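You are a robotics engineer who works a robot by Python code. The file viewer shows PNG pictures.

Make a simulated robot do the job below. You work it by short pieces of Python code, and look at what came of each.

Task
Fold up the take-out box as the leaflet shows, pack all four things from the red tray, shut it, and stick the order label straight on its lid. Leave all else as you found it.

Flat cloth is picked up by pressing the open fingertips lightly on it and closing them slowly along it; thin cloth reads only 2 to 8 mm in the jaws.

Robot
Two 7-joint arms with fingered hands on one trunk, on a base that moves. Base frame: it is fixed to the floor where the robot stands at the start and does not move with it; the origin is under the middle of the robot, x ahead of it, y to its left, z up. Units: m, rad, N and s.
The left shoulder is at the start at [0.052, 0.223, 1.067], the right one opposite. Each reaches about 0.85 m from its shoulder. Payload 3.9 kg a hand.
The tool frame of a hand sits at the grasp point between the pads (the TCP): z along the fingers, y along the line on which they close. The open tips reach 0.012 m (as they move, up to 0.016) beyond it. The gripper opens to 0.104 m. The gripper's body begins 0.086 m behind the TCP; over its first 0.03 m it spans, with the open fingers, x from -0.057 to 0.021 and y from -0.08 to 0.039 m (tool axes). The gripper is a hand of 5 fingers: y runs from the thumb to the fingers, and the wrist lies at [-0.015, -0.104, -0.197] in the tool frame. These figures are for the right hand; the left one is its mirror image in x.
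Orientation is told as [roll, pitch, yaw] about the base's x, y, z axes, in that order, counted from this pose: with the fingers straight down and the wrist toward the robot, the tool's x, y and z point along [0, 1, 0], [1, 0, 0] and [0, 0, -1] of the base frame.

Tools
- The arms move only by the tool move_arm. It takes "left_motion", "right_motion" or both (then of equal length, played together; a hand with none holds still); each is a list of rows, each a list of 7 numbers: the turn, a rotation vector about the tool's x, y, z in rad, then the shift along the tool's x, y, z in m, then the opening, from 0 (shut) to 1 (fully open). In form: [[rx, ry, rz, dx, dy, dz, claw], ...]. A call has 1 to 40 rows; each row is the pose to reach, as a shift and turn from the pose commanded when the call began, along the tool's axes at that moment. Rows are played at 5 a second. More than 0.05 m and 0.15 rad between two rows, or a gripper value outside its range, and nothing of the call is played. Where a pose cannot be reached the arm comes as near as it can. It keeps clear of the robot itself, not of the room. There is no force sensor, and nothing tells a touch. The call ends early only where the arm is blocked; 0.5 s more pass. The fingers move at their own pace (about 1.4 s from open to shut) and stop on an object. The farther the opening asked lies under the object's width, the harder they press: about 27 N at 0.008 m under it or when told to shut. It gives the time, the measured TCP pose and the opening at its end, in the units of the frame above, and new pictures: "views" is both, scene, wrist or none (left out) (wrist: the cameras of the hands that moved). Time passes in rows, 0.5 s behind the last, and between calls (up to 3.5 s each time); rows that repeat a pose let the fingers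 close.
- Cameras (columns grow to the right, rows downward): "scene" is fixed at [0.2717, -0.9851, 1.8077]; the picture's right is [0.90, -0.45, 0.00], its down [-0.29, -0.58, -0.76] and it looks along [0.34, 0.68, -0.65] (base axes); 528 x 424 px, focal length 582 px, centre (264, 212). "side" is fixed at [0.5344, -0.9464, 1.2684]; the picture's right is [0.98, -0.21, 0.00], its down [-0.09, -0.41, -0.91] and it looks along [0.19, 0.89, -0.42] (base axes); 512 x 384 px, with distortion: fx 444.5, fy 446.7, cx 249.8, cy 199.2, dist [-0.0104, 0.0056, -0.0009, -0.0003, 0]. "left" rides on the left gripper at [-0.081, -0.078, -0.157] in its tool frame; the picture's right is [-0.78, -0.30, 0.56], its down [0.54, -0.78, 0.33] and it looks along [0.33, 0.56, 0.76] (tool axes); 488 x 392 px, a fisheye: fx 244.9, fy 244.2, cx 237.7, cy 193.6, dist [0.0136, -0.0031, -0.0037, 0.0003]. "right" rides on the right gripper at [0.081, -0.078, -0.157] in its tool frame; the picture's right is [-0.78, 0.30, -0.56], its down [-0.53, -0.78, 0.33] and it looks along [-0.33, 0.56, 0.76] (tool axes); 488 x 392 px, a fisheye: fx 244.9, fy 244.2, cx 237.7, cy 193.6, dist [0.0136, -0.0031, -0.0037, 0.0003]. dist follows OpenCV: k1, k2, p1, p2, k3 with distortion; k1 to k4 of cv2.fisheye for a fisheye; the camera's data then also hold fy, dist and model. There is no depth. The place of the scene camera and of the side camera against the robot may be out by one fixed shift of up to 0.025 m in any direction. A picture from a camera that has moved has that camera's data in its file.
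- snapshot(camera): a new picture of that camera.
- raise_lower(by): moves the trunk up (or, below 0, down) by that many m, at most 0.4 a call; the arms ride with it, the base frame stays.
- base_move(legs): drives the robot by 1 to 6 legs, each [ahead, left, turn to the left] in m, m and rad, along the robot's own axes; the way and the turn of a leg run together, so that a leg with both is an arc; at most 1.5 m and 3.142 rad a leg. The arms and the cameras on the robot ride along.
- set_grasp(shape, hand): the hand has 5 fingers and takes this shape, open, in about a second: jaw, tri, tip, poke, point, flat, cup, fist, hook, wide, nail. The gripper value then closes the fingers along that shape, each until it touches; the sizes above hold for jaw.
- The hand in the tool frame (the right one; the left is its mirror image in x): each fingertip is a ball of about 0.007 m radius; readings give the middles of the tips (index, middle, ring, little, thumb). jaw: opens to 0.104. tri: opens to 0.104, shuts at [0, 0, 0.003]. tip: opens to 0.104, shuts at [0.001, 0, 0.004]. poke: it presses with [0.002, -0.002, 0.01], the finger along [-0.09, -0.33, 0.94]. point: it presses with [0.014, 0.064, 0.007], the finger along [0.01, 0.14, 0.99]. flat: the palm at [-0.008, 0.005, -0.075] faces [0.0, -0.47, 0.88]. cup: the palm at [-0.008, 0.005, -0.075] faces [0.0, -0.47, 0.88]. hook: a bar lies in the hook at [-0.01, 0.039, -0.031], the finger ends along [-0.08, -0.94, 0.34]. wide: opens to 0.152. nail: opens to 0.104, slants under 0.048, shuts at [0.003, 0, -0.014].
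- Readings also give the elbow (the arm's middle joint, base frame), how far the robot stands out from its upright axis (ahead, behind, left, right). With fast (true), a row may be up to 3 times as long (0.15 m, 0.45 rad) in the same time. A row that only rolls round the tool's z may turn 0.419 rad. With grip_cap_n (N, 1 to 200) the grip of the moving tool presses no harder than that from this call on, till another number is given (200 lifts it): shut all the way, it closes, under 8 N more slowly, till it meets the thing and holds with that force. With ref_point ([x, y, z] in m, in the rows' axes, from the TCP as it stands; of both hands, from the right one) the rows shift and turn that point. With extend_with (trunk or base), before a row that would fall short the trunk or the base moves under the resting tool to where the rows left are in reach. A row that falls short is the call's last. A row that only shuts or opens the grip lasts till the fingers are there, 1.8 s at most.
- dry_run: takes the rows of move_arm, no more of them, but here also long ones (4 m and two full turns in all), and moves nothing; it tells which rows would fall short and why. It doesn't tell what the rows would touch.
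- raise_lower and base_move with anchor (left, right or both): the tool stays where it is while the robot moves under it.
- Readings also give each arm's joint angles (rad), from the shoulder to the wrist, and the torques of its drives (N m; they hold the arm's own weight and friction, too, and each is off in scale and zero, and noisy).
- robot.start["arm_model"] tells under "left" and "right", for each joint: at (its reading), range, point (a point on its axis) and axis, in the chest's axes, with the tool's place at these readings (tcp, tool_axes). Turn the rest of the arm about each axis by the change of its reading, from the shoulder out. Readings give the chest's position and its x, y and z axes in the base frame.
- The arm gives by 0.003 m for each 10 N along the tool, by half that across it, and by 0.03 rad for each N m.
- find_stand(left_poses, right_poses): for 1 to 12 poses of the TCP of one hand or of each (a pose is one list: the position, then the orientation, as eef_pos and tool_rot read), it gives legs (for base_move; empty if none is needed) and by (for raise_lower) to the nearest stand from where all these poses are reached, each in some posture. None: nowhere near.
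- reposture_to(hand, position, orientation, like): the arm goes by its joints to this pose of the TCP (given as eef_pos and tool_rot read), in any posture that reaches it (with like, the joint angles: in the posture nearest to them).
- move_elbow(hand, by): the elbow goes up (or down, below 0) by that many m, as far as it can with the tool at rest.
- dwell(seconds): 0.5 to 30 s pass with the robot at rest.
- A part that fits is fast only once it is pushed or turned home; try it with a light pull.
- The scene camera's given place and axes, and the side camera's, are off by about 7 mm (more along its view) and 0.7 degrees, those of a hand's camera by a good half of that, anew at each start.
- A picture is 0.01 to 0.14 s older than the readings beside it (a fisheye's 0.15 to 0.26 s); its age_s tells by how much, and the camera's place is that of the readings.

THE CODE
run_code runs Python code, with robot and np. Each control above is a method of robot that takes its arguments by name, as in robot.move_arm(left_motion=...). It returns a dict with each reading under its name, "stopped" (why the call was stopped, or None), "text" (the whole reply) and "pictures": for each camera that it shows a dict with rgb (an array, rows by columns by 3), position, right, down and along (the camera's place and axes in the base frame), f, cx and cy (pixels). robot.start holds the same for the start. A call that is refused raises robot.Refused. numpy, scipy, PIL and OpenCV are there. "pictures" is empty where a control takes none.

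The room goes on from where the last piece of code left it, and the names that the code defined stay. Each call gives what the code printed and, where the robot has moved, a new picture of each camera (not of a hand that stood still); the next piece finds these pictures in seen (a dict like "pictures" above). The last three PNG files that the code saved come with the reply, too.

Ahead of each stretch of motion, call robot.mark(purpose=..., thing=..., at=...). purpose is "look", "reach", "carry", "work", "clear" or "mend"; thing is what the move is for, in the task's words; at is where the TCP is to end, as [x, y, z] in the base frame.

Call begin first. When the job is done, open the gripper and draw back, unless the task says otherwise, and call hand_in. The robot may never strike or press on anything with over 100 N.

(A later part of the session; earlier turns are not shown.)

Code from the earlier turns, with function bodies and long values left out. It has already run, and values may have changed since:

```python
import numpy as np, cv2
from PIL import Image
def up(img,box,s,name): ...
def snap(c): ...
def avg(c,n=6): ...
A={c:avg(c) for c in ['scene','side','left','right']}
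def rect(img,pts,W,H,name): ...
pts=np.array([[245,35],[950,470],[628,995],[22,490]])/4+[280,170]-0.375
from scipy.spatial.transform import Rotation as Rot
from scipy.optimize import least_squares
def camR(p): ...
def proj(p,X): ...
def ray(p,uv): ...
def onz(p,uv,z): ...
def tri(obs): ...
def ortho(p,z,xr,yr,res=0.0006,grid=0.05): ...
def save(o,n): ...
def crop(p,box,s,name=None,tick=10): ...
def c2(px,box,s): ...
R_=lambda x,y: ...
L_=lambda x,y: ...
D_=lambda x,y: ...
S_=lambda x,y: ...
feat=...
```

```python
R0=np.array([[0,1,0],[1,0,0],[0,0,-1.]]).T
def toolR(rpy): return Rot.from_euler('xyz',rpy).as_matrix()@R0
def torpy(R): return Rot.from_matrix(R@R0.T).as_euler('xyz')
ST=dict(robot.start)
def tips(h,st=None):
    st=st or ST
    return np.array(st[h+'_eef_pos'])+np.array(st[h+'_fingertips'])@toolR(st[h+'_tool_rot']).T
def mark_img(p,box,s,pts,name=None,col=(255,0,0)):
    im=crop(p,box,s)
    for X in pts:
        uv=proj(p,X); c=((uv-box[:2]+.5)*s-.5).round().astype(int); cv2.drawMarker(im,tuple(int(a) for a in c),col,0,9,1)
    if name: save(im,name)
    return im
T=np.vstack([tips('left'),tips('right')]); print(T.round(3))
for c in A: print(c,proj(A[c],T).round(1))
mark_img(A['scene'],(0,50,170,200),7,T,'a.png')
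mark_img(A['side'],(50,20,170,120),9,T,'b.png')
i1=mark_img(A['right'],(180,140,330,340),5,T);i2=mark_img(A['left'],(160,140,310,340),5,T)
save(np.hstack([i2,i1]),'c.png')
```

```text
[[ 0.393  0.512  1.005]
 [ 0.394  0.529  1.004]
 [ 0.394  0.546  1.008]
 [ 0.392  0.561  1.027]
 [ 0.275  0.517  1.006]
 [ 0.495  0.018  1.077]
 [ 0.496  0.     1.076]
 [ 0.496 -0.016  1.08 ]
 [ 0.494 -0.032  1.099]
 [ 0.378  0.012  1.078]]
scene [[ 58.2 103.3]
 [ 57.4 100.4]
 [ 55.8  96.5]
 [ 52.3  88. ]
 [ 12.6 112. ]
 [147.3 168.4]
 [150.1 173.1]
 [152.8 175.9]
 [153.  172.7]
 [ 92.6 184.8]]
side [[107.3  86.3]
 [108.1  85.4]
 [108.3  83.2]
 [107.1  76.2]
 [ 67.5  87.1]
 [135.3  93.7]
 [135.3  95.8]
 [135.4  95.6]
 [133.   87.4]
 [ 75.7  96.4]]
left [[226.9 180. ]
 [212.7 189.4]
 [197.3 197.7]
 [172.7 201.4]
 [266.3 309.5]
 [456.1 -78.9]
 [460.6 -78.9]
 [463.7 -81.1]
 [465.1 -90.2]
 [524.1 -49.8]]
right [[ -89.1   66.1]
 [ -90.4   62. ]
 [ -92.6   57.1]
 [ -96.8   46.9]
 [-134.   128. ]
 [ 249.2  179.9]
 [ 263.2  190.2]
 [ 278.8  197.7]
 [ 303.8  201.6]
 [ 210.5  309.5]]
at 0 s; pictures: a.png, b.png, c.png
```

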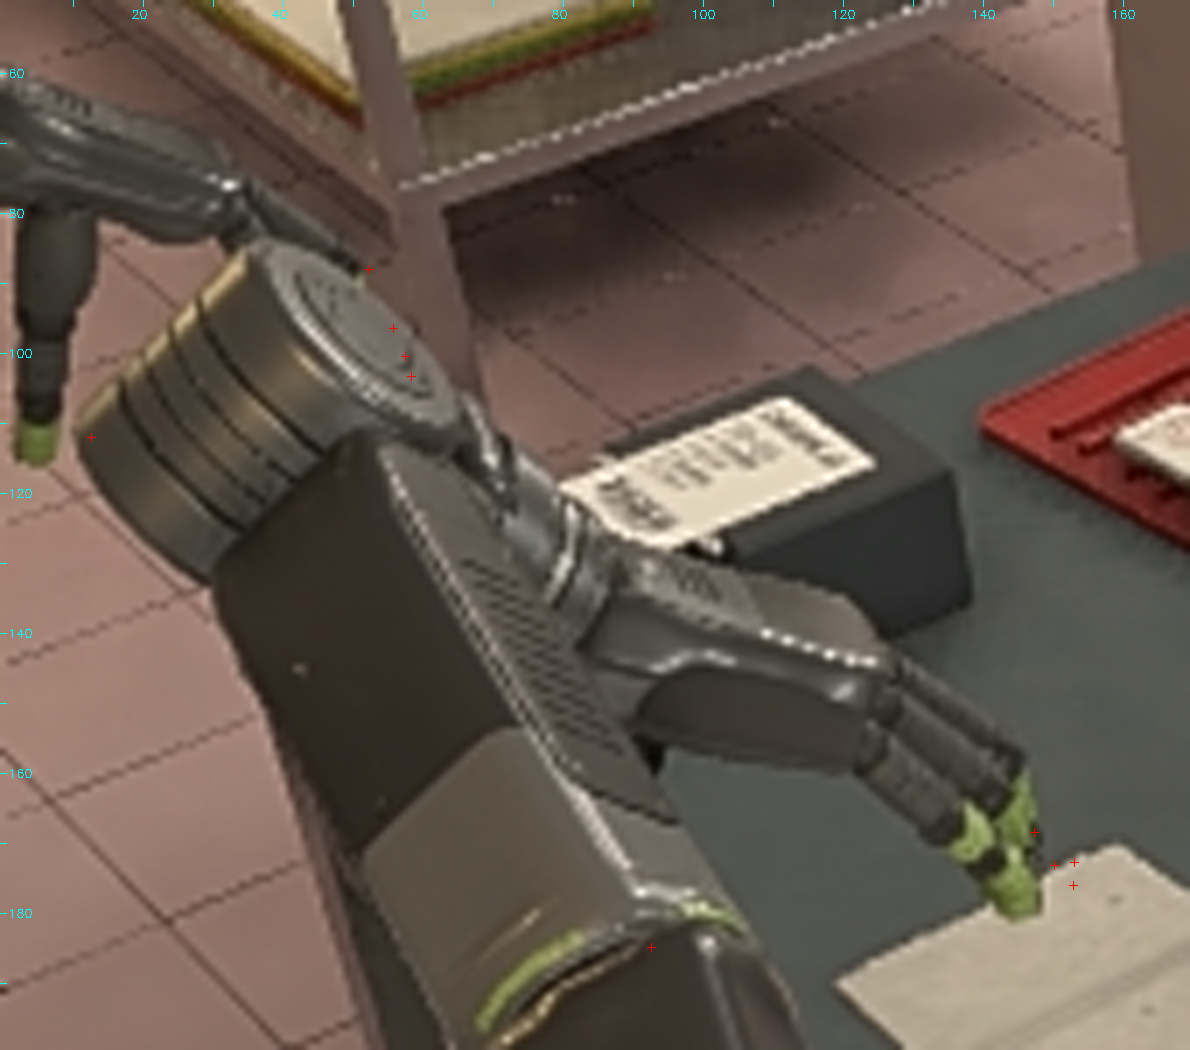

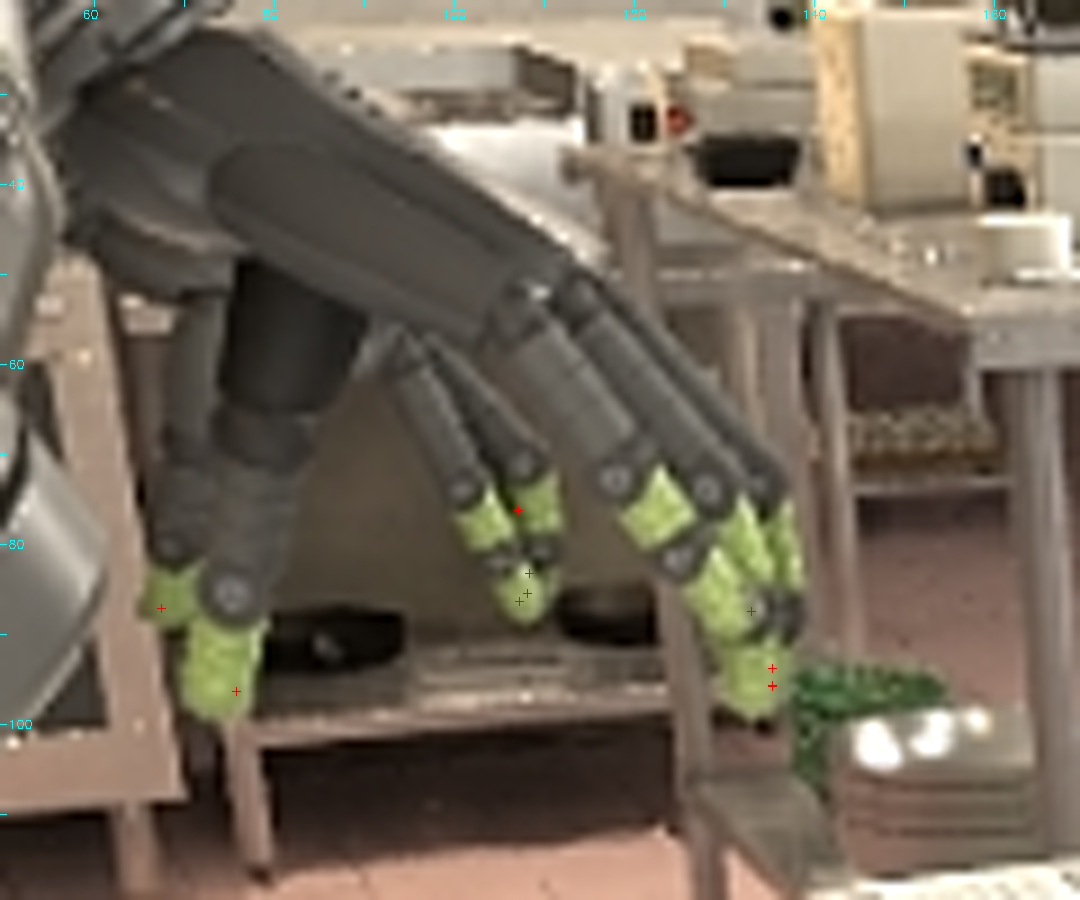

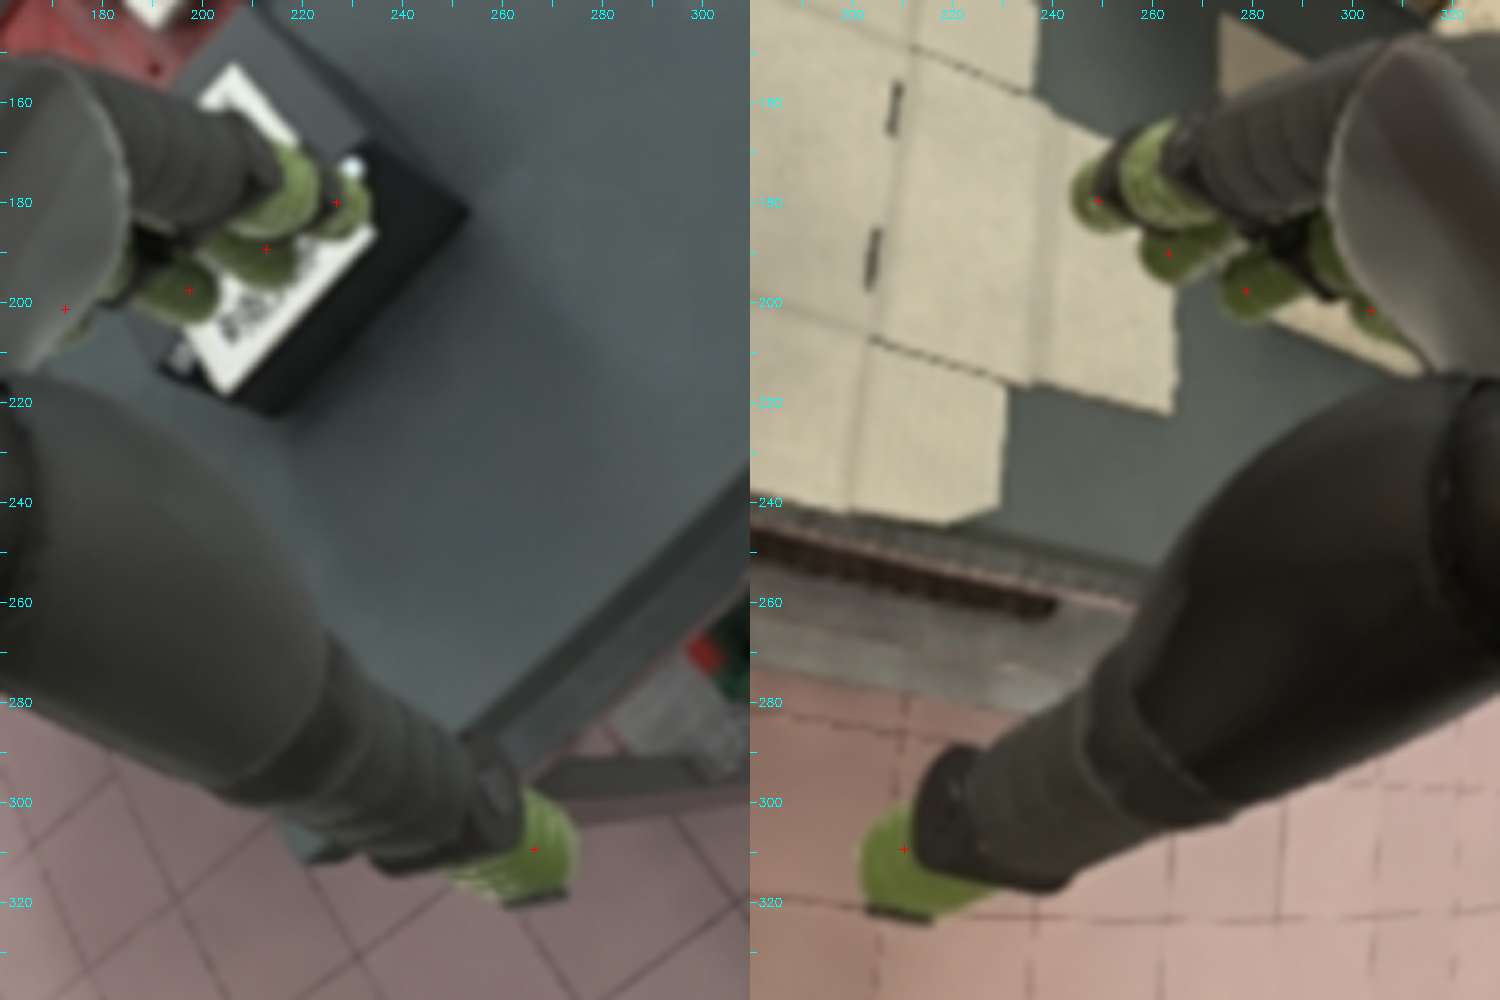

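```python
CAL={c:np.zeros(6) for c in ['scene','side','left','right']}   # offsets in the camera's own axes
def cal(p,c,v=None):
    v=CAL[c] if v is None else v
    q=dict(p); R=camR(p); q['position']=p['position']+v[:3]@R
    R2=Rot.from_rotvec(v[3:]).as_matrix()@R
    q['right'],q['down'],q['along']=R2; return q
TL,TR=tips('left'),tips('right')
known=[('scene',A['scene'],TL[4],(5.0,112.8)),('scene',A['scene'],TR[2],(144.5,177.3)),('side',A['side'],TR[4],(73.9,96.0)),('side',A['side'],TR[1],(133.3,95.8)),('side',A['side'],TL[0],(107.3,85.9)),('side',A['side'],TL[4],(67.8,86.3)),
('right',A['right'],TR[0],(250.3,179.6)),('right',A['right'],TR[1],(264.2,189.6)),('right',A['right'],TR[2],(280,197.2)),('left',A['left'],TL[0],(226.8,180.5)),('left',A['left'],TL[1],(212,190.2)),('left',A['left'],TL[2],(196.5,198))]
cams=list(CAL); keys=list(feat)
obsF=[(c,A[c],k,uv) for k in keys for c,uv in feat[k].items()]
def bundle(obsF,known,keys,X0):
    def res(x):
        V={c:x[6*i:6*i+6] for i,c in enumerate(cams)}; z=x[24]; Pn={k:np.r_[x[25+2*i:27+2*i],z] for i,k in enumerate(keys)}
        r=[]
        for c,p,k,uv in obsF: r+=list((proj(cal(p,c,V[c]),Pn[k])-uv)/0.4)
        for c,p,X,uv in known: r+=list((proj(cal(p,c,V[c]),X)-uv)/0.7)
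        for c in cams:
            s=(0.015,0.009) if c in('scene','side') else (0.003,0.005)
            r+=list(V[c][:3]/s[0])+list(V[c][3:]/s[1])
        return np.array(r)
    s=least_squares(res,np.r_[np.zeros(24),0.79,np.ravel([X0[k][:2] for k in keys])])
    x=s.x; C=np.linalg.inv(s.jac.T@s.jac)
    print('cost',s.cost,len(s.fun),'z',x[24],np.sqrt(C[24,24]),np.sqrt(np.diag(C)[25:27]))
    return {c:x[6*i:6*i+6] for i,c in enumerate(cams)},x[24],{k:np.r_[x[25+2*i:27+2*i],x[24]] for i,k in enumerate(keys)}
X0={k:tri([(A[c],uv) for c,uv in feat[k].items()])[0] for k in keys}
V,ZB,FP=bundle(obsF,known,keys,X0); CAL.update(V)
for c in cams: print(c,CAL[c].round(4))
for k in FP: print(k,FP[k].round(4))
save(ortho(cal(A['right'],'right'),ZB,(0.4,1.02),(-0.3,0.45)),'a.png')
save(ortho(cal(A['scene'],'scene'),ZB,(0.3,1.05),(-0.35,0.85),0.0008),'b.png')
save(ortho(cal(A['left'],'left'),ZB,(0.3,1.05),(-0.05,0.85),0.0008),'c.png')
```

```text
cost 9.169719040226088 124 z 0.791270307346437 0.0014883886139679232 [0.00155418 0.001024  ]
scene [ 0.0102 -0.0034  0.0034  0.0007 -0.0042 -0.0022]
side [ 0.0124 -0.0015  0.0006 -0.0002  0.0067  0.0085]
left [ 0.0003  0.0007 -0.0002 -0.0054 -0.0009  0.0002]
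right [-0.0008 -0.0003  0.0037  0.0029 -0.001   0.0002]
slotLB [0.648  0.2123 0.7913]
slotLF [0.5727 0.1902 0.7913]
slotRB [ 0.7104 -0.0033  0.7913]
slotRF [ 0.635  -0.0251  0.7913]
LtipF [0.4975 0.3433 0.7913]
LtipB [0.6307 0.3819 0.7913]
RtipF [ 0.6542 -0.1953  0.7913]
flapL [0.8497 0.3382 0.7913]
flapR [ 9.459e-01 -6.000e-04  7.913e-01]
earLF [0.4611 0.2345 0.7913]
earRF [ 0.565  -0.1233  0.7913]
at 0 s; pictures: a.png, b.png, c.png
```

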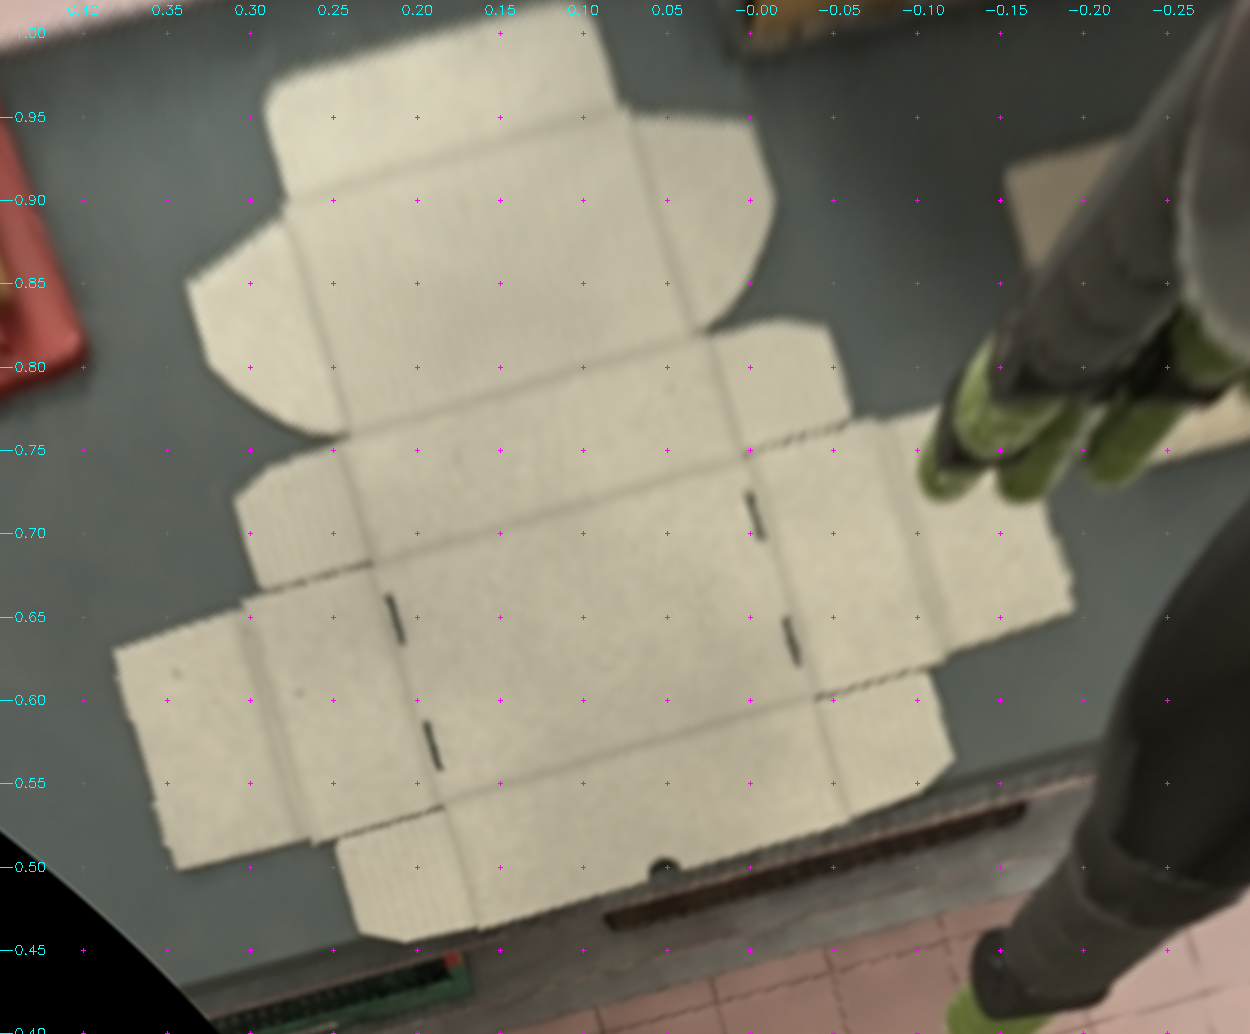

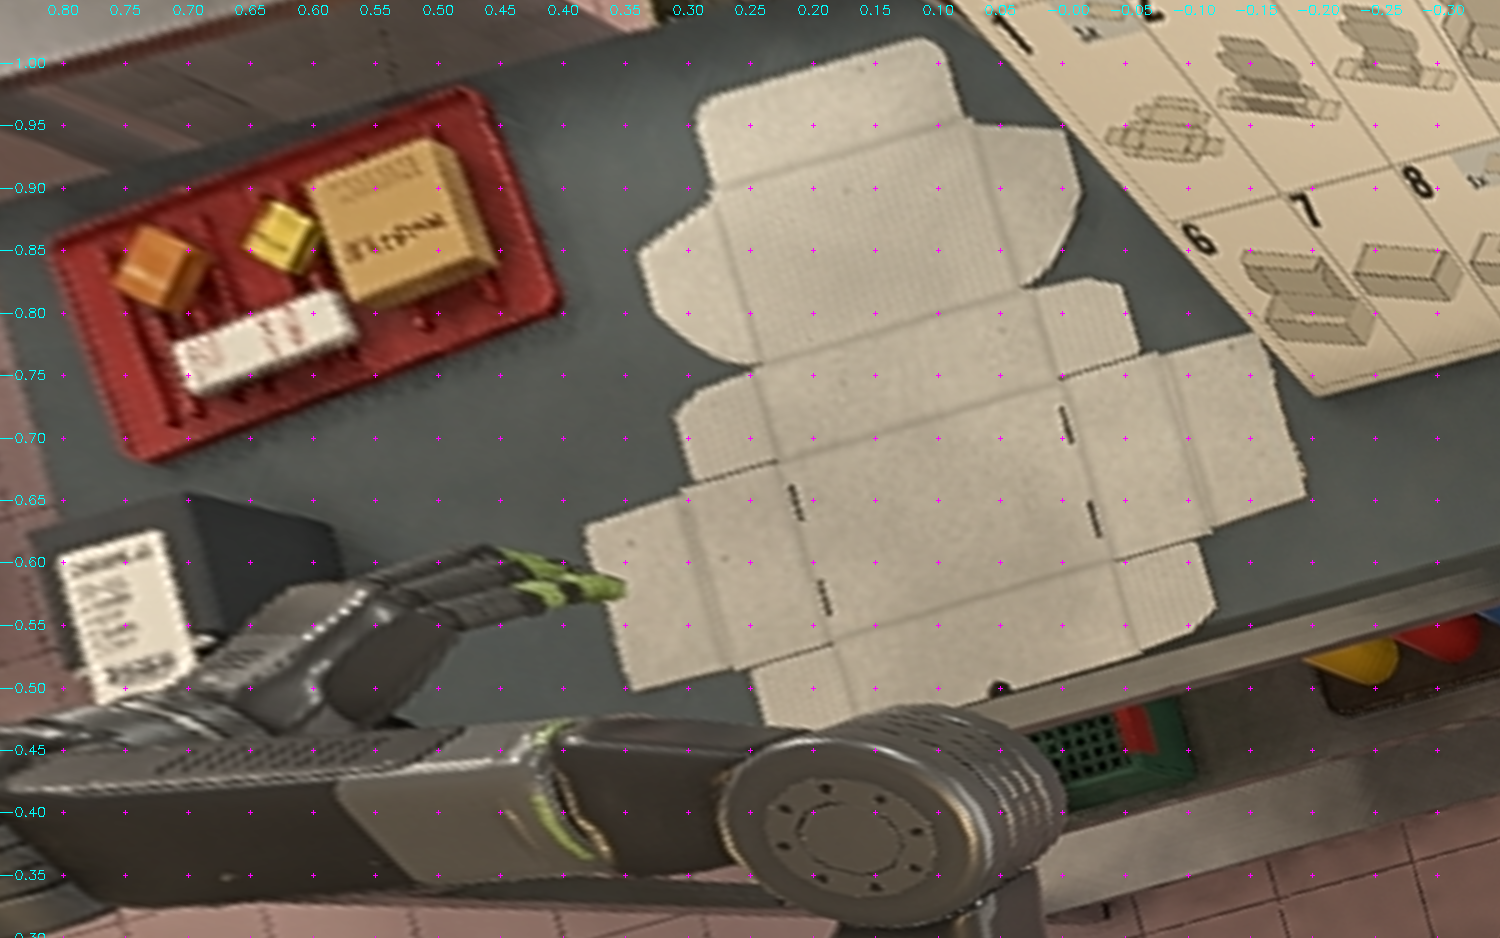

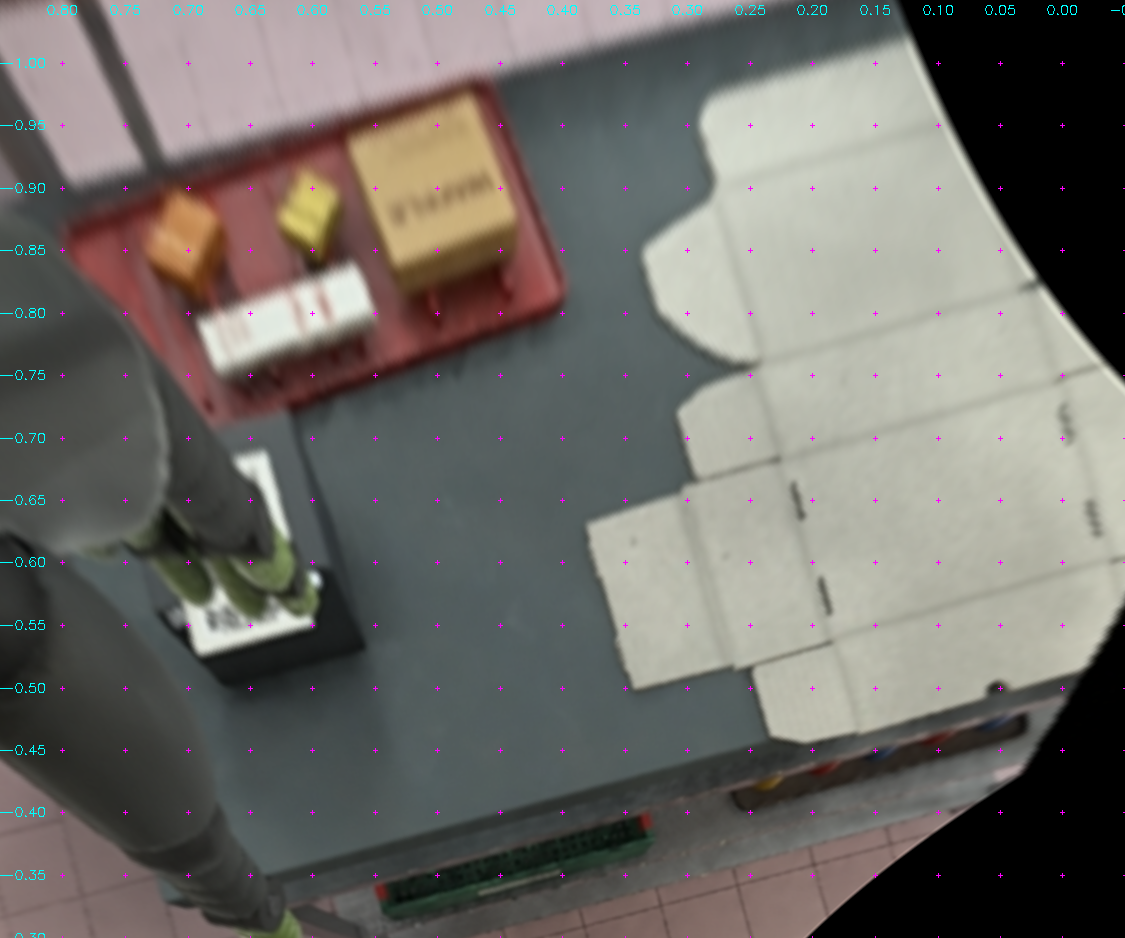

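```python
C0=np.mean([FP[k] for k in ['slotLB','slotLF','slotRB','slotRF']],0)
d=(FP['slotLB']+FP['slotLF']-FP['slotRB']-FP['slotRF']); YAW=np.arctan2(-d[0],d[1]); print(C0,YAW,np.linalg.norm(d)/2)
class Fr:
    def __init__(s,o,yaw): s.o=np.array(o,float); s.yaw=yaw; s.R=Rot.from_euler('z',yaw).as_matrix()
    def w(s,p): return s.o+np.asarray(p,float)@s.R.T
    def l(s,p): return (np.asarray(p,float)-s.o)@s.R
B0=Fr(C0,YAW)
def orthoF(p,F,z,xr,yr,res=0.0005,grid=0.02):
    xs=np.arange(xr[1],xr[0],-res);ys=np.arange(yr[1],yr[0],-res)
    Y,X=np.meshgrid(ys,xs); uv=proj(p,F.w(np.stack([X,Y,X*0+z],-1))).astype(np.float32)
    o=cv2.remap(p['rgb'],uv[...,0],uv[...,1],cv2.INTER_CUBIC)
    if grid:
        for x in np.arange(np.ceil(xr[0]/grid)*grid,xr[1],grid):
            r=int(round((xr[1]-x)/res)); cv2.putText(o,'%d'%round(x*1000),(2,r+4),0,0.4,(0,255,255),1)
            for y in np.arange(np.ceil(yr[0]/grid)*grid,yr[1],grid):
                c=int(round((yr[1]-y)/res)); cv2.drawMarker(o,(c,r),(255,0,255),0,3,1)
        for y in np.arange(np.ceil(yr[0]/grid)*grid,yr[1],grid):
            c=int(round((yr[1]-y)/res)); cv2.putText(o,'%d'%round(y*1000),(c-12,12),0,0.4,(0,255,255),1)
    return o
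save(orthoF(cal(A['right'],'right'),B0,0,(-0.2,0.42),(-0.32,0.32)),'a.png')
save(orthoF(cal(A['scene'],'scene'),B0,0,(-0.2,0.42),(-0.42,0.32)),'b.png')
save(orthoF(cal(A['side'],'side'),B0,0,(-0.2,0.42),(-0.42,0.32)),'c.png')
```

```text
[0.64154862 0.09353645 0.79127031] 0.2817687949747826 0.22432670108861327
at 0 s; pictures: a.png, b.png, c.png
```

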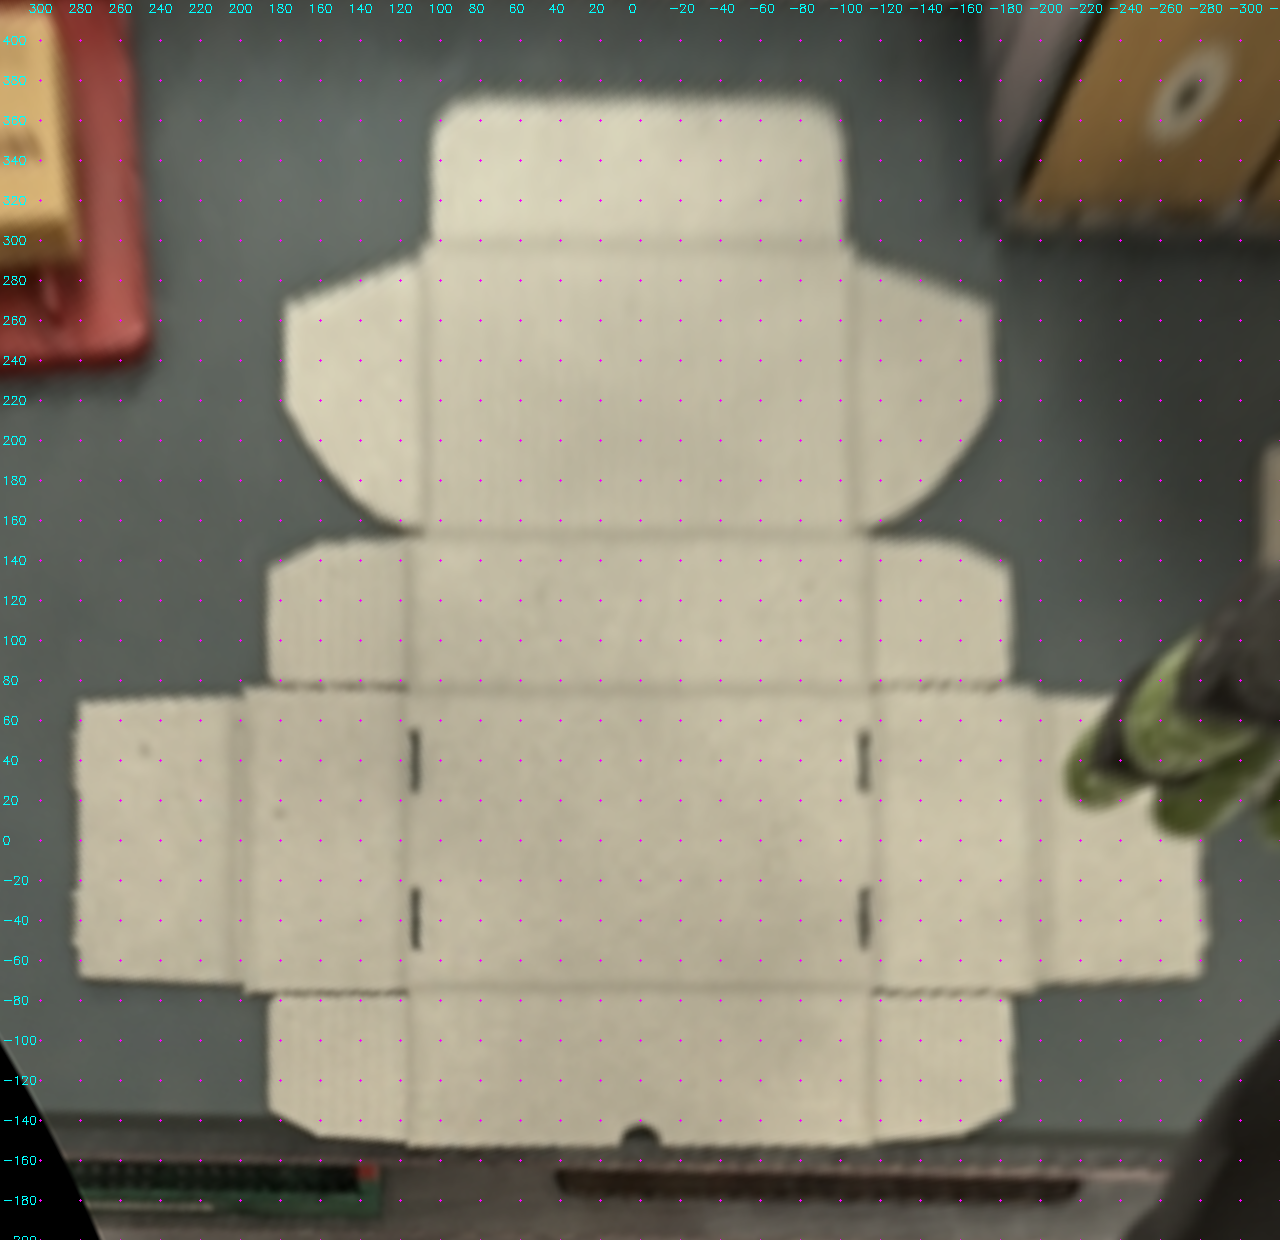

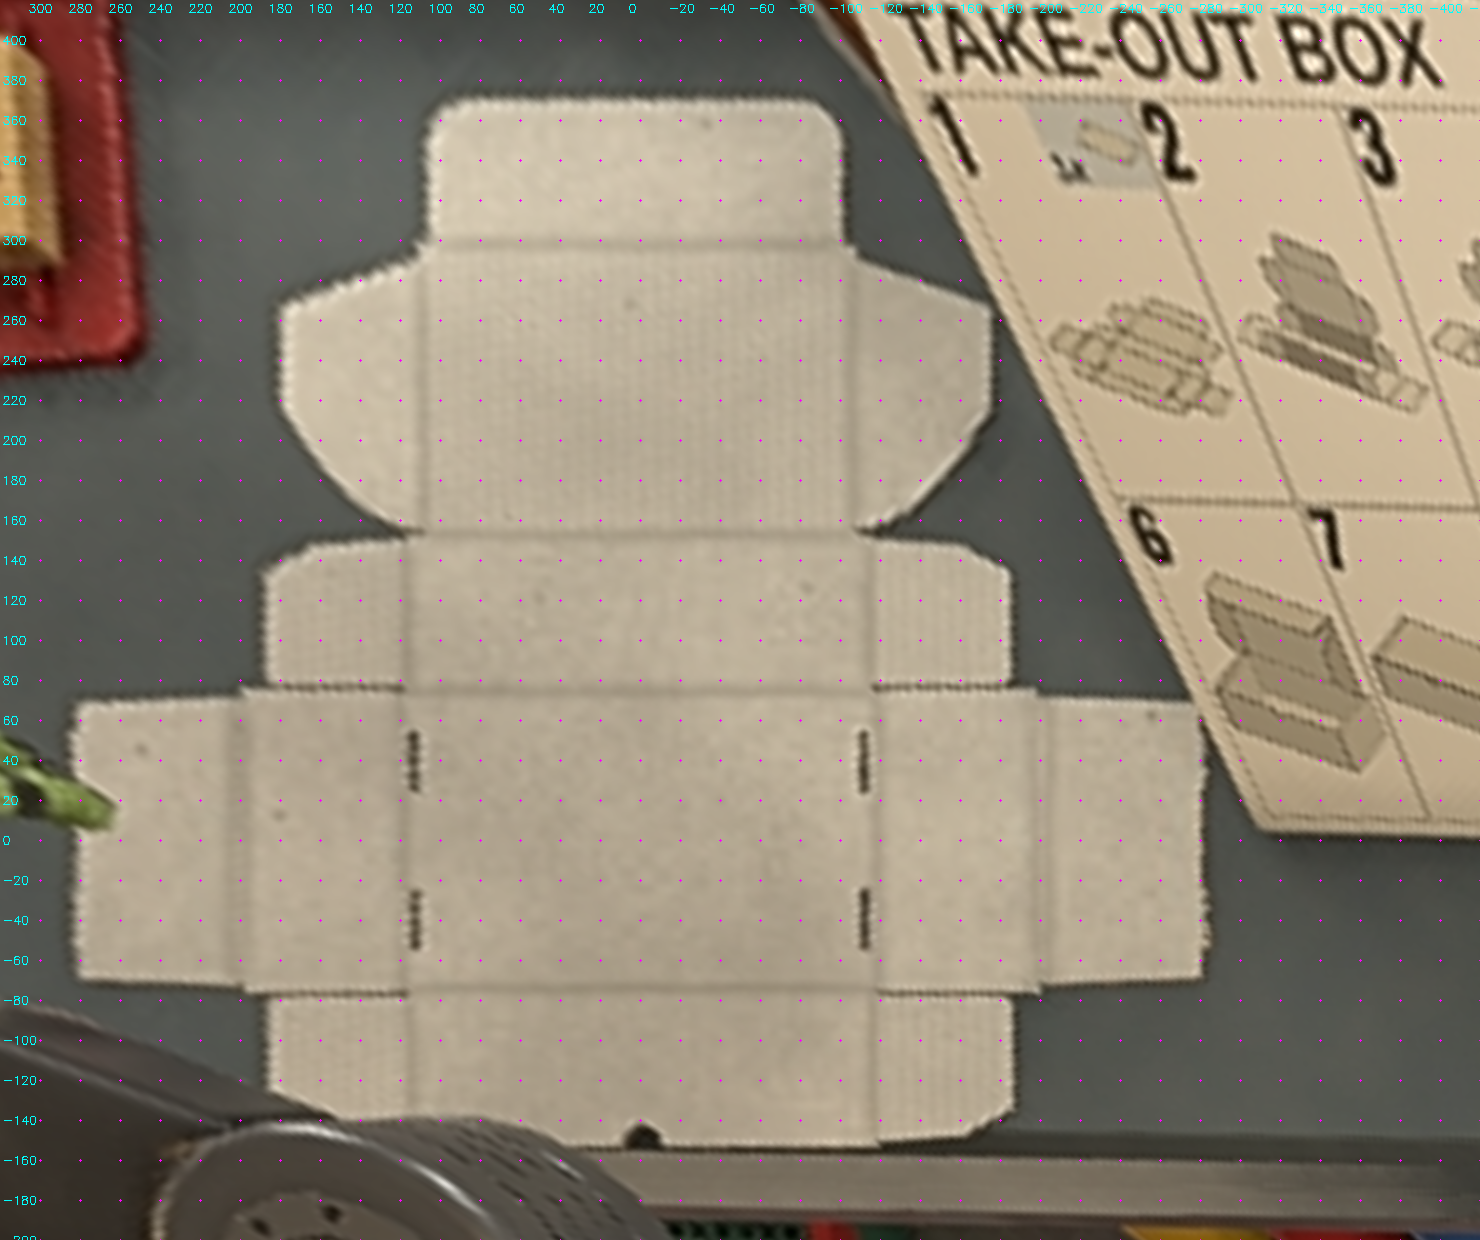

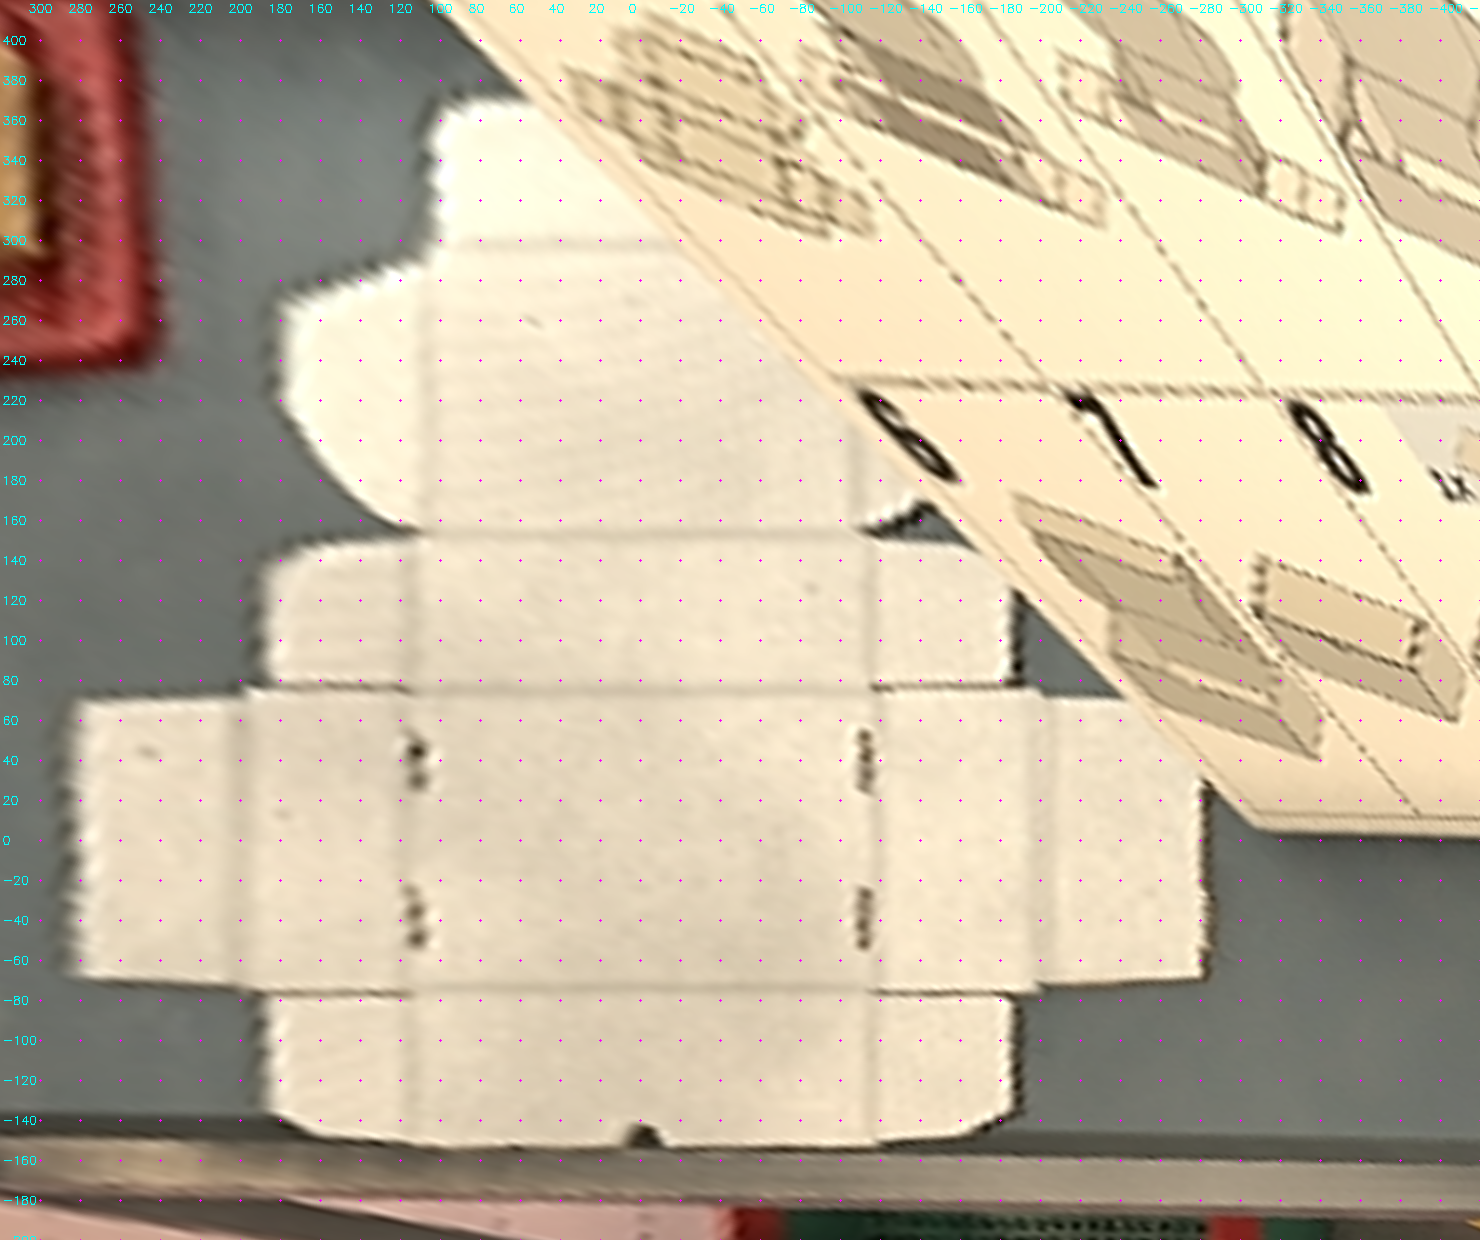

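```python
AM=robot.start['arm_model']
def chest(st=None):
    st=st or ST; return np.array(st['chest position']),np.array(st['chest axes']).T
def fk(h,q,ch=None):
    m=AM[h]; R=np.eye(3); t=np.zeros(3); pts=[];axs=[]
    for i in range(7):
        a=np.array(m['axis'][i]);a/=np.linalg.norm(a);p=np.array(m['point'][i])
        pts.append(R@p+t);axs.append(R@a)
        Ri=Rot.from_rotvec(a*(q[i]-m['at'][i])).as_matrix()
        t=t+R@(p-Ri@p);R=R@Ri
    cp,cR=ch or chest()
    U,_,Vt=np.linalg.svd(np.array(m['tool_axes']).T)
    return cp+cR@(R@np.array(m['tcp'])+t),cR@R@(U@Vt),cp+np.array(pts)@cR.T,np.array(axs)@cR.T
def ik(h,pos,R,q0,ch=None,it=120):
    q=np.array(q0,float);rg=np.array(AM[h]['range'])
    for k in range(it):
        p,Rc,pts,axs=fk(h,q,ch)
        e=np.r_[pos-p,0.3*Rot.from_matrix(R@Rc.T).as_rotvec()]
        if np.linalg.norm(e)<2e-4 and k>0: break
        J=np.vstack([np.cross(axs,p-pts).T,0.3*axs.T])
        mid=rg.mean(1);half=(rg[:,1]-rg[:,0])/2;s=(q-mid)/half
        W=np.diag(np.clip(1.02-s**8,0.02,1))
        dq=W@J.T@np.linalg.solve(J@W@J.T+1e-4*np.eye(6),e)
        dq*=min(1,0.2/np.abs(dq).max()); q=np.clip(q+dq,rg[:,0]+.02,rg[:,1]-.02)
    return q,np.linalg.norm(e),pts
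for h in ['left','right']:
    p,R,pts,axs=fk(h,ST[h+'_joint angles']); print(p.round(4),torpy(R).round(3),pts[[1,3,5]].round(3))
S=cal(A['scene'],'scene');D=cal(A['side'],'side');Lc=cal(A['left'],'left');Rc=cal(A['right'],'right')
TB=Fr(B0.w([-0.1425,0,0]),YAW-0.0226)   # table frame: origin on the front edge, z=0 at the top of the blank
print('robot in table frame',TB.l([0,0,0]))
s4=lambda x,y:c2((x,y),(280,170),4); d4=lambda x,y:c2((x,y),(260,110),4)
print('leaflet top-left',TB.l(tri([(S,s4(245,35)),(D,d4(312,32))])[0]),'bottom-left',TB.l(tri([(S,s4(22,490)),(D,d4(24,578))])[0]))
s7=lambda x,y:c2((x,y),(0,50),7); l5=lambda x,y:c2((x,y),(160,140),5)
print('label far right',tri([(S,s7(878,463)),(D,D_(402,126)),(Lc,l5(233,63))]))
print('label far left',tri([(S,s7(787,396)),(D,D_(365,91))]))
print('label near left',tri([(D,D_(181,114)),(Lc,l5(226,393))]))
print('disp',TB.l(onz(S,s7(972,602),ZB)),TB.l(onz(Lc,l5(472,212),ZB)),TB.l(onz(Lc,l5(275,418),ZB)))
print('robot base front',onz(Rc,(105,318),0.25),onz(Rc,(135,355),0.25),onz(Rc,(65,304),0.25))
# hand joints seen from the side, in the tool frame
pR=np.array(ST['right_eef_pos']);RR=toolR(ST['right_tool_rot'])
def intool(uv,x):
    d=ray(D,uv)@RR;o=(D['position']-pR)@RR;return (o+d*(x-o[0])/d[0]).round(3)
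d9=lambda x,y:c2((x,y),(50,20),9)
for n,uv,x in [('lMCP',(515,315),-.043),('lPIP',(617,478),-.043),('lDIP',(678,560),-.043),('rMCP',(575,295),-.028),('rPIP',(707,490),-.028),('rDIP',(760,605),-.028),('mPIP',(760,485),-.011),('thIP',(230,594),0),('thMCP',(265,430),0),('thbase',(300,280),0),('heel',(215,190),-.05),('back',(330,90),-.02)]: print(n,intool(d9(*uv),x))
```

```text
[0.334  0.5162 1.0093] [ 0.001 -0.001  0.001] [[0.051 0.223 1.067]
 [0.054 0.534 0.959]
 [0.229 0.531 1.206]]
[0.4355 0.01   1.0813] [ 0.002 -0.001 -0.   ] [[ 0.051 -0.223  1.067]
 [ 0.355 -0.288  1.172]
 [ 0.331 -0.005  1.278]]
robot in table frame [-0.50163068  0.07722186 -0.79127031]
leaflet top-left [ 0.29564191 -0.31897037  0.26767171] bottom-left [ 0.1556493  -0.3054211   0.00089817]
label far right (array([0.60215331, 0.59766859, 0.86496576]), [array([0.2, 0.3]), array([ 0.2, -0.6]), array([0.4, 0.6])])
label far left (array([0.58279509, 0.67463094, 0.86503964]), [array([ 0.2, -0.1]), array([-0.1,  0.1])])
label near left (array([0.47448526, 0.64177621, 0.86432358]), [array([-0.1,  0.1]), array([-0.3, -0.2])])
disp [ 2.58517791e-01  4.83369043e-01 -1.11022302e-16] [0.15512596 0.47982412 0.        ] [1.55603974e-01 5.97054854e-01 1.11022302e-16]
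robot base front [ 0.26481594 -0.01978562  0.25      ] [ 0.17493956 -0.18056549  0.25      ] [0.23879194 0.13663684 0.25      ]
lMCP [-0.043  0.019 -0.082]
lPIP [-0.043  0.036 -0.048]
lDIP [-0.043  0.047 -0.03 ]
rMCP [-0.028  0.031 -0.084]
rPIP [-0.028  0.054 -0.043]
rDIP [-0.028  0.063 -0.018]
mPIP [-0.011  0.065 -0.041]
thIP [ 0.    -0.054 -0.019]
thMCP [ 0.    -0.041 -0.054]
thbase [ 0.    -0.029 -0.085]
heel [-0.05  -0.036 -0.108]
back [-0.02  -0.015 -0.125]
at 0 s; pictures: none, as the robot has not moved
```

```python
CMD={h:[np.array(ST[h+'_eef_pos']),toolR(ST[h+'_tool_rot']),1.0] for h in ['left','right']}
def meas(h): return np.array(ST[h+'_eef_pos']),toolR(ST[h+'_tool_rot'])
def sync(*hs):
    for h in hs: CMD[h][0],CMD[h][1]=meas(h)
def upd(r):
    for k,v in r.items():
        if k!='pictures': ST[k]=v
    if r.get('stopped'): print('STOPPED:',r['stopped'])
    return r
def Rz(a): return Rot.from_euler('z',a).as_matrix()
def Ry(a): return Rot.from_euler('y',a).as_matrix()
def Rx(a): return Rot.from_euler('x',a).as_matrix()
rad=np.radians
def slerp(Ra,Rb,t): return Ra@Rot.from_rotvec(Rot.from_matrix(Ra.T@Rb).as_rotvec()*t).as_matrix()
def ang(Ra,Rb): return np.linalg.norm(Rot.from_matrix(Ra.T@Rb).as_rotvec())
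def path(h,wps,start=None,v=0.04,w=0.12):
    """wps: (pos,R,claw[,step]) -> list of poses, one per row"""
    p,R,c=start or CMD[h]; out=[]
    for wp in wps:
        p2=p if wp[0] is None else np.array(wp[0],float); R2=R if wp[1] is None else wp[1]; c2_=c if wp[2] is None else wp[2]
        vv=wp[3] if len(wp)>3 else v
        n=max(1,int(np.ceil(max(np.linalg.norm(p2-p)/vv,ang(R,R2)/w)-1e-6)))
        for i in range(1,n+1):
            t=i/n; out.append((p+(p2-p)*t,slerp(R,R2,t),c+(c2_-c)*t))
        p,R,c=p2,R2,c2_
    return out
def rows(h,ps):
    p0,R0_,_=CMD[h]
    return [list(map(float,np.r_[Rot.from_matrix(R0_.T@R).as_rotvec(),(p-p0)@R0_,np.clip(c,0,1)])) for p,R,c in ps]
def pad(L,R):
    if L and R:
        n=max(len(L),len(R)); L=L+[L[-1]]*(n-len(L)); R=R+[R[-1]]*(n-len(R))
    return L,R
def report(hs):
    for h in hs:
        p,R=meas(h); print(h,'pos',p.round(4),'err mm',((p-CMD[h][0])*1000).round(1),'rot err',(Rot.from_matrix(R@CMD[h][1].T).as_rotvec()).round(3),'w',ST[h+'_width'],'q',np.round(ST[h+'_joint angles'],2))
def play(L=None,R=None,quiet=False,**kw):
    L,R=pad(L,R); n=len(L or R); i=0; r=None
    while i<n:
        m=min(40,n-i)
        for h,ps in (('left',L),('right',R)):
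            if ps:
                for j in range(m):
                    if ang(CMD[h][1],ps[i+j][1])>1.9: m=min(m,max(j,1));break
        a={}
        if L: a['left_motion']=rows('left',L[i:i+m])
        if R: a['right_motion']=rows('right',R[i:i+m])
        r=upd(robot.move_arm(**a,**kw))
        if L: CMD['left']=list(L[i+m-1])
        if R: CMD['right']=list(R[i+m-1])
        i+=m
        if r.get('stopped'): print(r['text'][:900]); break
    if not quiet: report([h for h,x in (('left',L),('right',R)) if x])
    return r
def dry(L=None,R=None):
    L,R=pad(L,R); n=len(L or R); idx=np.unique(np.linspace(0,n-1,min(n,40)).round().astype(int)); a={}
    if L: a['left_motion']=rows('left',[L[i] for i in idx])
    if R: a['right_motion']=rows('right',[R[i] for i in idx])
    print('dry:',robot.dry_run(**a)['text'][:700])
def mark(purpose,thing,at): robot.mark(purpose=purpose,thing=thing,at=[float(x) for x in at])
def sim(h,ps,F,ch=None,q=None,every=1):
    q=np.array(ST[h+'_joint angles']) if q is None else q
    for i,(p,R,c) in enumerate(ps):
        q,e,pts=ik(h,p,R,q,ch)
        if i%every==0 or i==len(ps)-1 or e>1e-3: print(i,'e%.3f'%e,q.round(2),'tcp',F.l(p).round(3),'wr',F.l(pts[5]).round(3),'el',F.l(pts[3]).round(3))
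    return q
TY=TB.yaw
def flatR(yaw,down,roll=0):   # hand's long axis at heading yaw, pointing down by 'down'
    return Rz(yaw)@Ry(down)@Rx(roll)@Ry(-np.arctan2(.47,.88))@R0
B1=Fr(TB.w([0.05,0.077,0]),TY)
for Dd,dz in [(0.45,0.12),(0.42,0.15)]:
    o=TB.w([-Dd,0.077,0]);o[2]=0; cp,cR=chest(); ch=(o+Rz(TY)@cp+[0,0,dz],Rz(TY)@cR)
    print('D',Dd,dz)
    sim('right',[(B0.w([0,-0.03,0.01]),Rz(YAW+rad(75))@R0,1),(B1.w([0,-0.03,0.01]),Rz(TY+rad(75))@R0,1)],B1,ch)
    Rf=flatR(TY-rad(55),rad(10)); t=np.array([0.011,0.106,-0.02])
    sim('left',[(B1.w([-0.19,0.05,0.05])-Rf@t,Rf,1),(B1.w([-0.13,0.03,-0.03])-Rf@t,Rf,1),(B1.w([-0.06,0.03,0.055])-Rf@t,Rf,1),(B1.w([0.11,0.18,0.01]),Rz(TY-rad(80))@Ry(-rad(15))@R0,1)],B1,ch)
```

```text
D 0.45 0.12
0 e0.340 [ 1.2   0.41 -1.14  1.01 -1.57  1.05 -2.98] tcp [ 0.093 -0.104  0.01 ] wr [ 0.093 -0.204  0.217] el [-0.177 -0.336  0.251]
1 e0.153 [ 1.49  0.52 -1.83  1.55 -1.57  0.57 -2.98] tcp [-0.   -0.03  0.01] wr [-0.017 -0.13   0.211] el [-0.164 -0.369  0.325]
0 e0.000 [-0.48 -0.13  0.23  2.38  0.93 -1.39 -1.22] tcp [-0.253  0.121 -0.002] wr [-0.333  0.261  0.153] el [-0.624  0.184  0.121]
1 e0.000 [-0.29 -0.15  0.17  2.03  0.86 -1.25 -1.34] tcp [-0.193  0.101 -0.082] wr [-0.273  0.241  0.073] el [-0.569  0.178  0.094]
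2 e0.000 [-0.04 -0.13  0.15  2.12  0.75 -1.47 -1.05] tcp [-0.123  0.101  0.003] wr [-0.203  0.241  0.158] el [-0.488  0.183  0.072]
3 e0.000 [ 0.96  0.16  0.08  0.76  0.96 -1.58 -1.56] tcp [0.11 0.18 0.01] wr [0.098 0.332 0.173] el [-0.2    0.278  0.189]
D 0.42 0.15
0 e0.322 [ 1.15  0.48 -1.22  1.14 -1.57  0.95 -2.98] tcp [ 0.093 -0.104  0.01 ] wr [ 0.092 -0.202  0.217] el [-0.163 -0.357  0.27 ]
1 e0.002 [ 1.84  0.26 -2.55  1.59 -2.81 -0.08 -1.83] tcp [-0.   -0.03  0.01] wr [-0.012 -0.134  0.208] el [-0.099 -0.295  0.449]
0 e0.000 [-0.57 -0.27  0.3   2.32  0.96 -1.4  -1.45] tcp [-0.253  0.121 -0.002] wr [-0.333  0.261  0.153] el [-0.612  0.143  0.173]
1 e0.000 [-0.35 -0.26  0.26  1.97  0.88 -1.27 -1.54] tcp [-0.193  0.101 -0.082] wr [-0.273  0.241  0.073] el [-0.553  0.144  0.137]
2 e0.000 [-0.13 -0.25  0.23  2.12  0.74 -1.47 -1.24] tcp [-0.123  0.101  0.003] wr [-0.203  0.241  0.158] el [-0.488  0.147  0.114]
3 e0.000 [ 0.84  0.12  0.2   0.89  0.87 -1.62 -1.59] tcp [0.11 0.18 0.01] wr [0.098 0.332 0.173] el [-0.197  0.265  0.188]
at 0 s; pictures: none, as the robot has not moved
```

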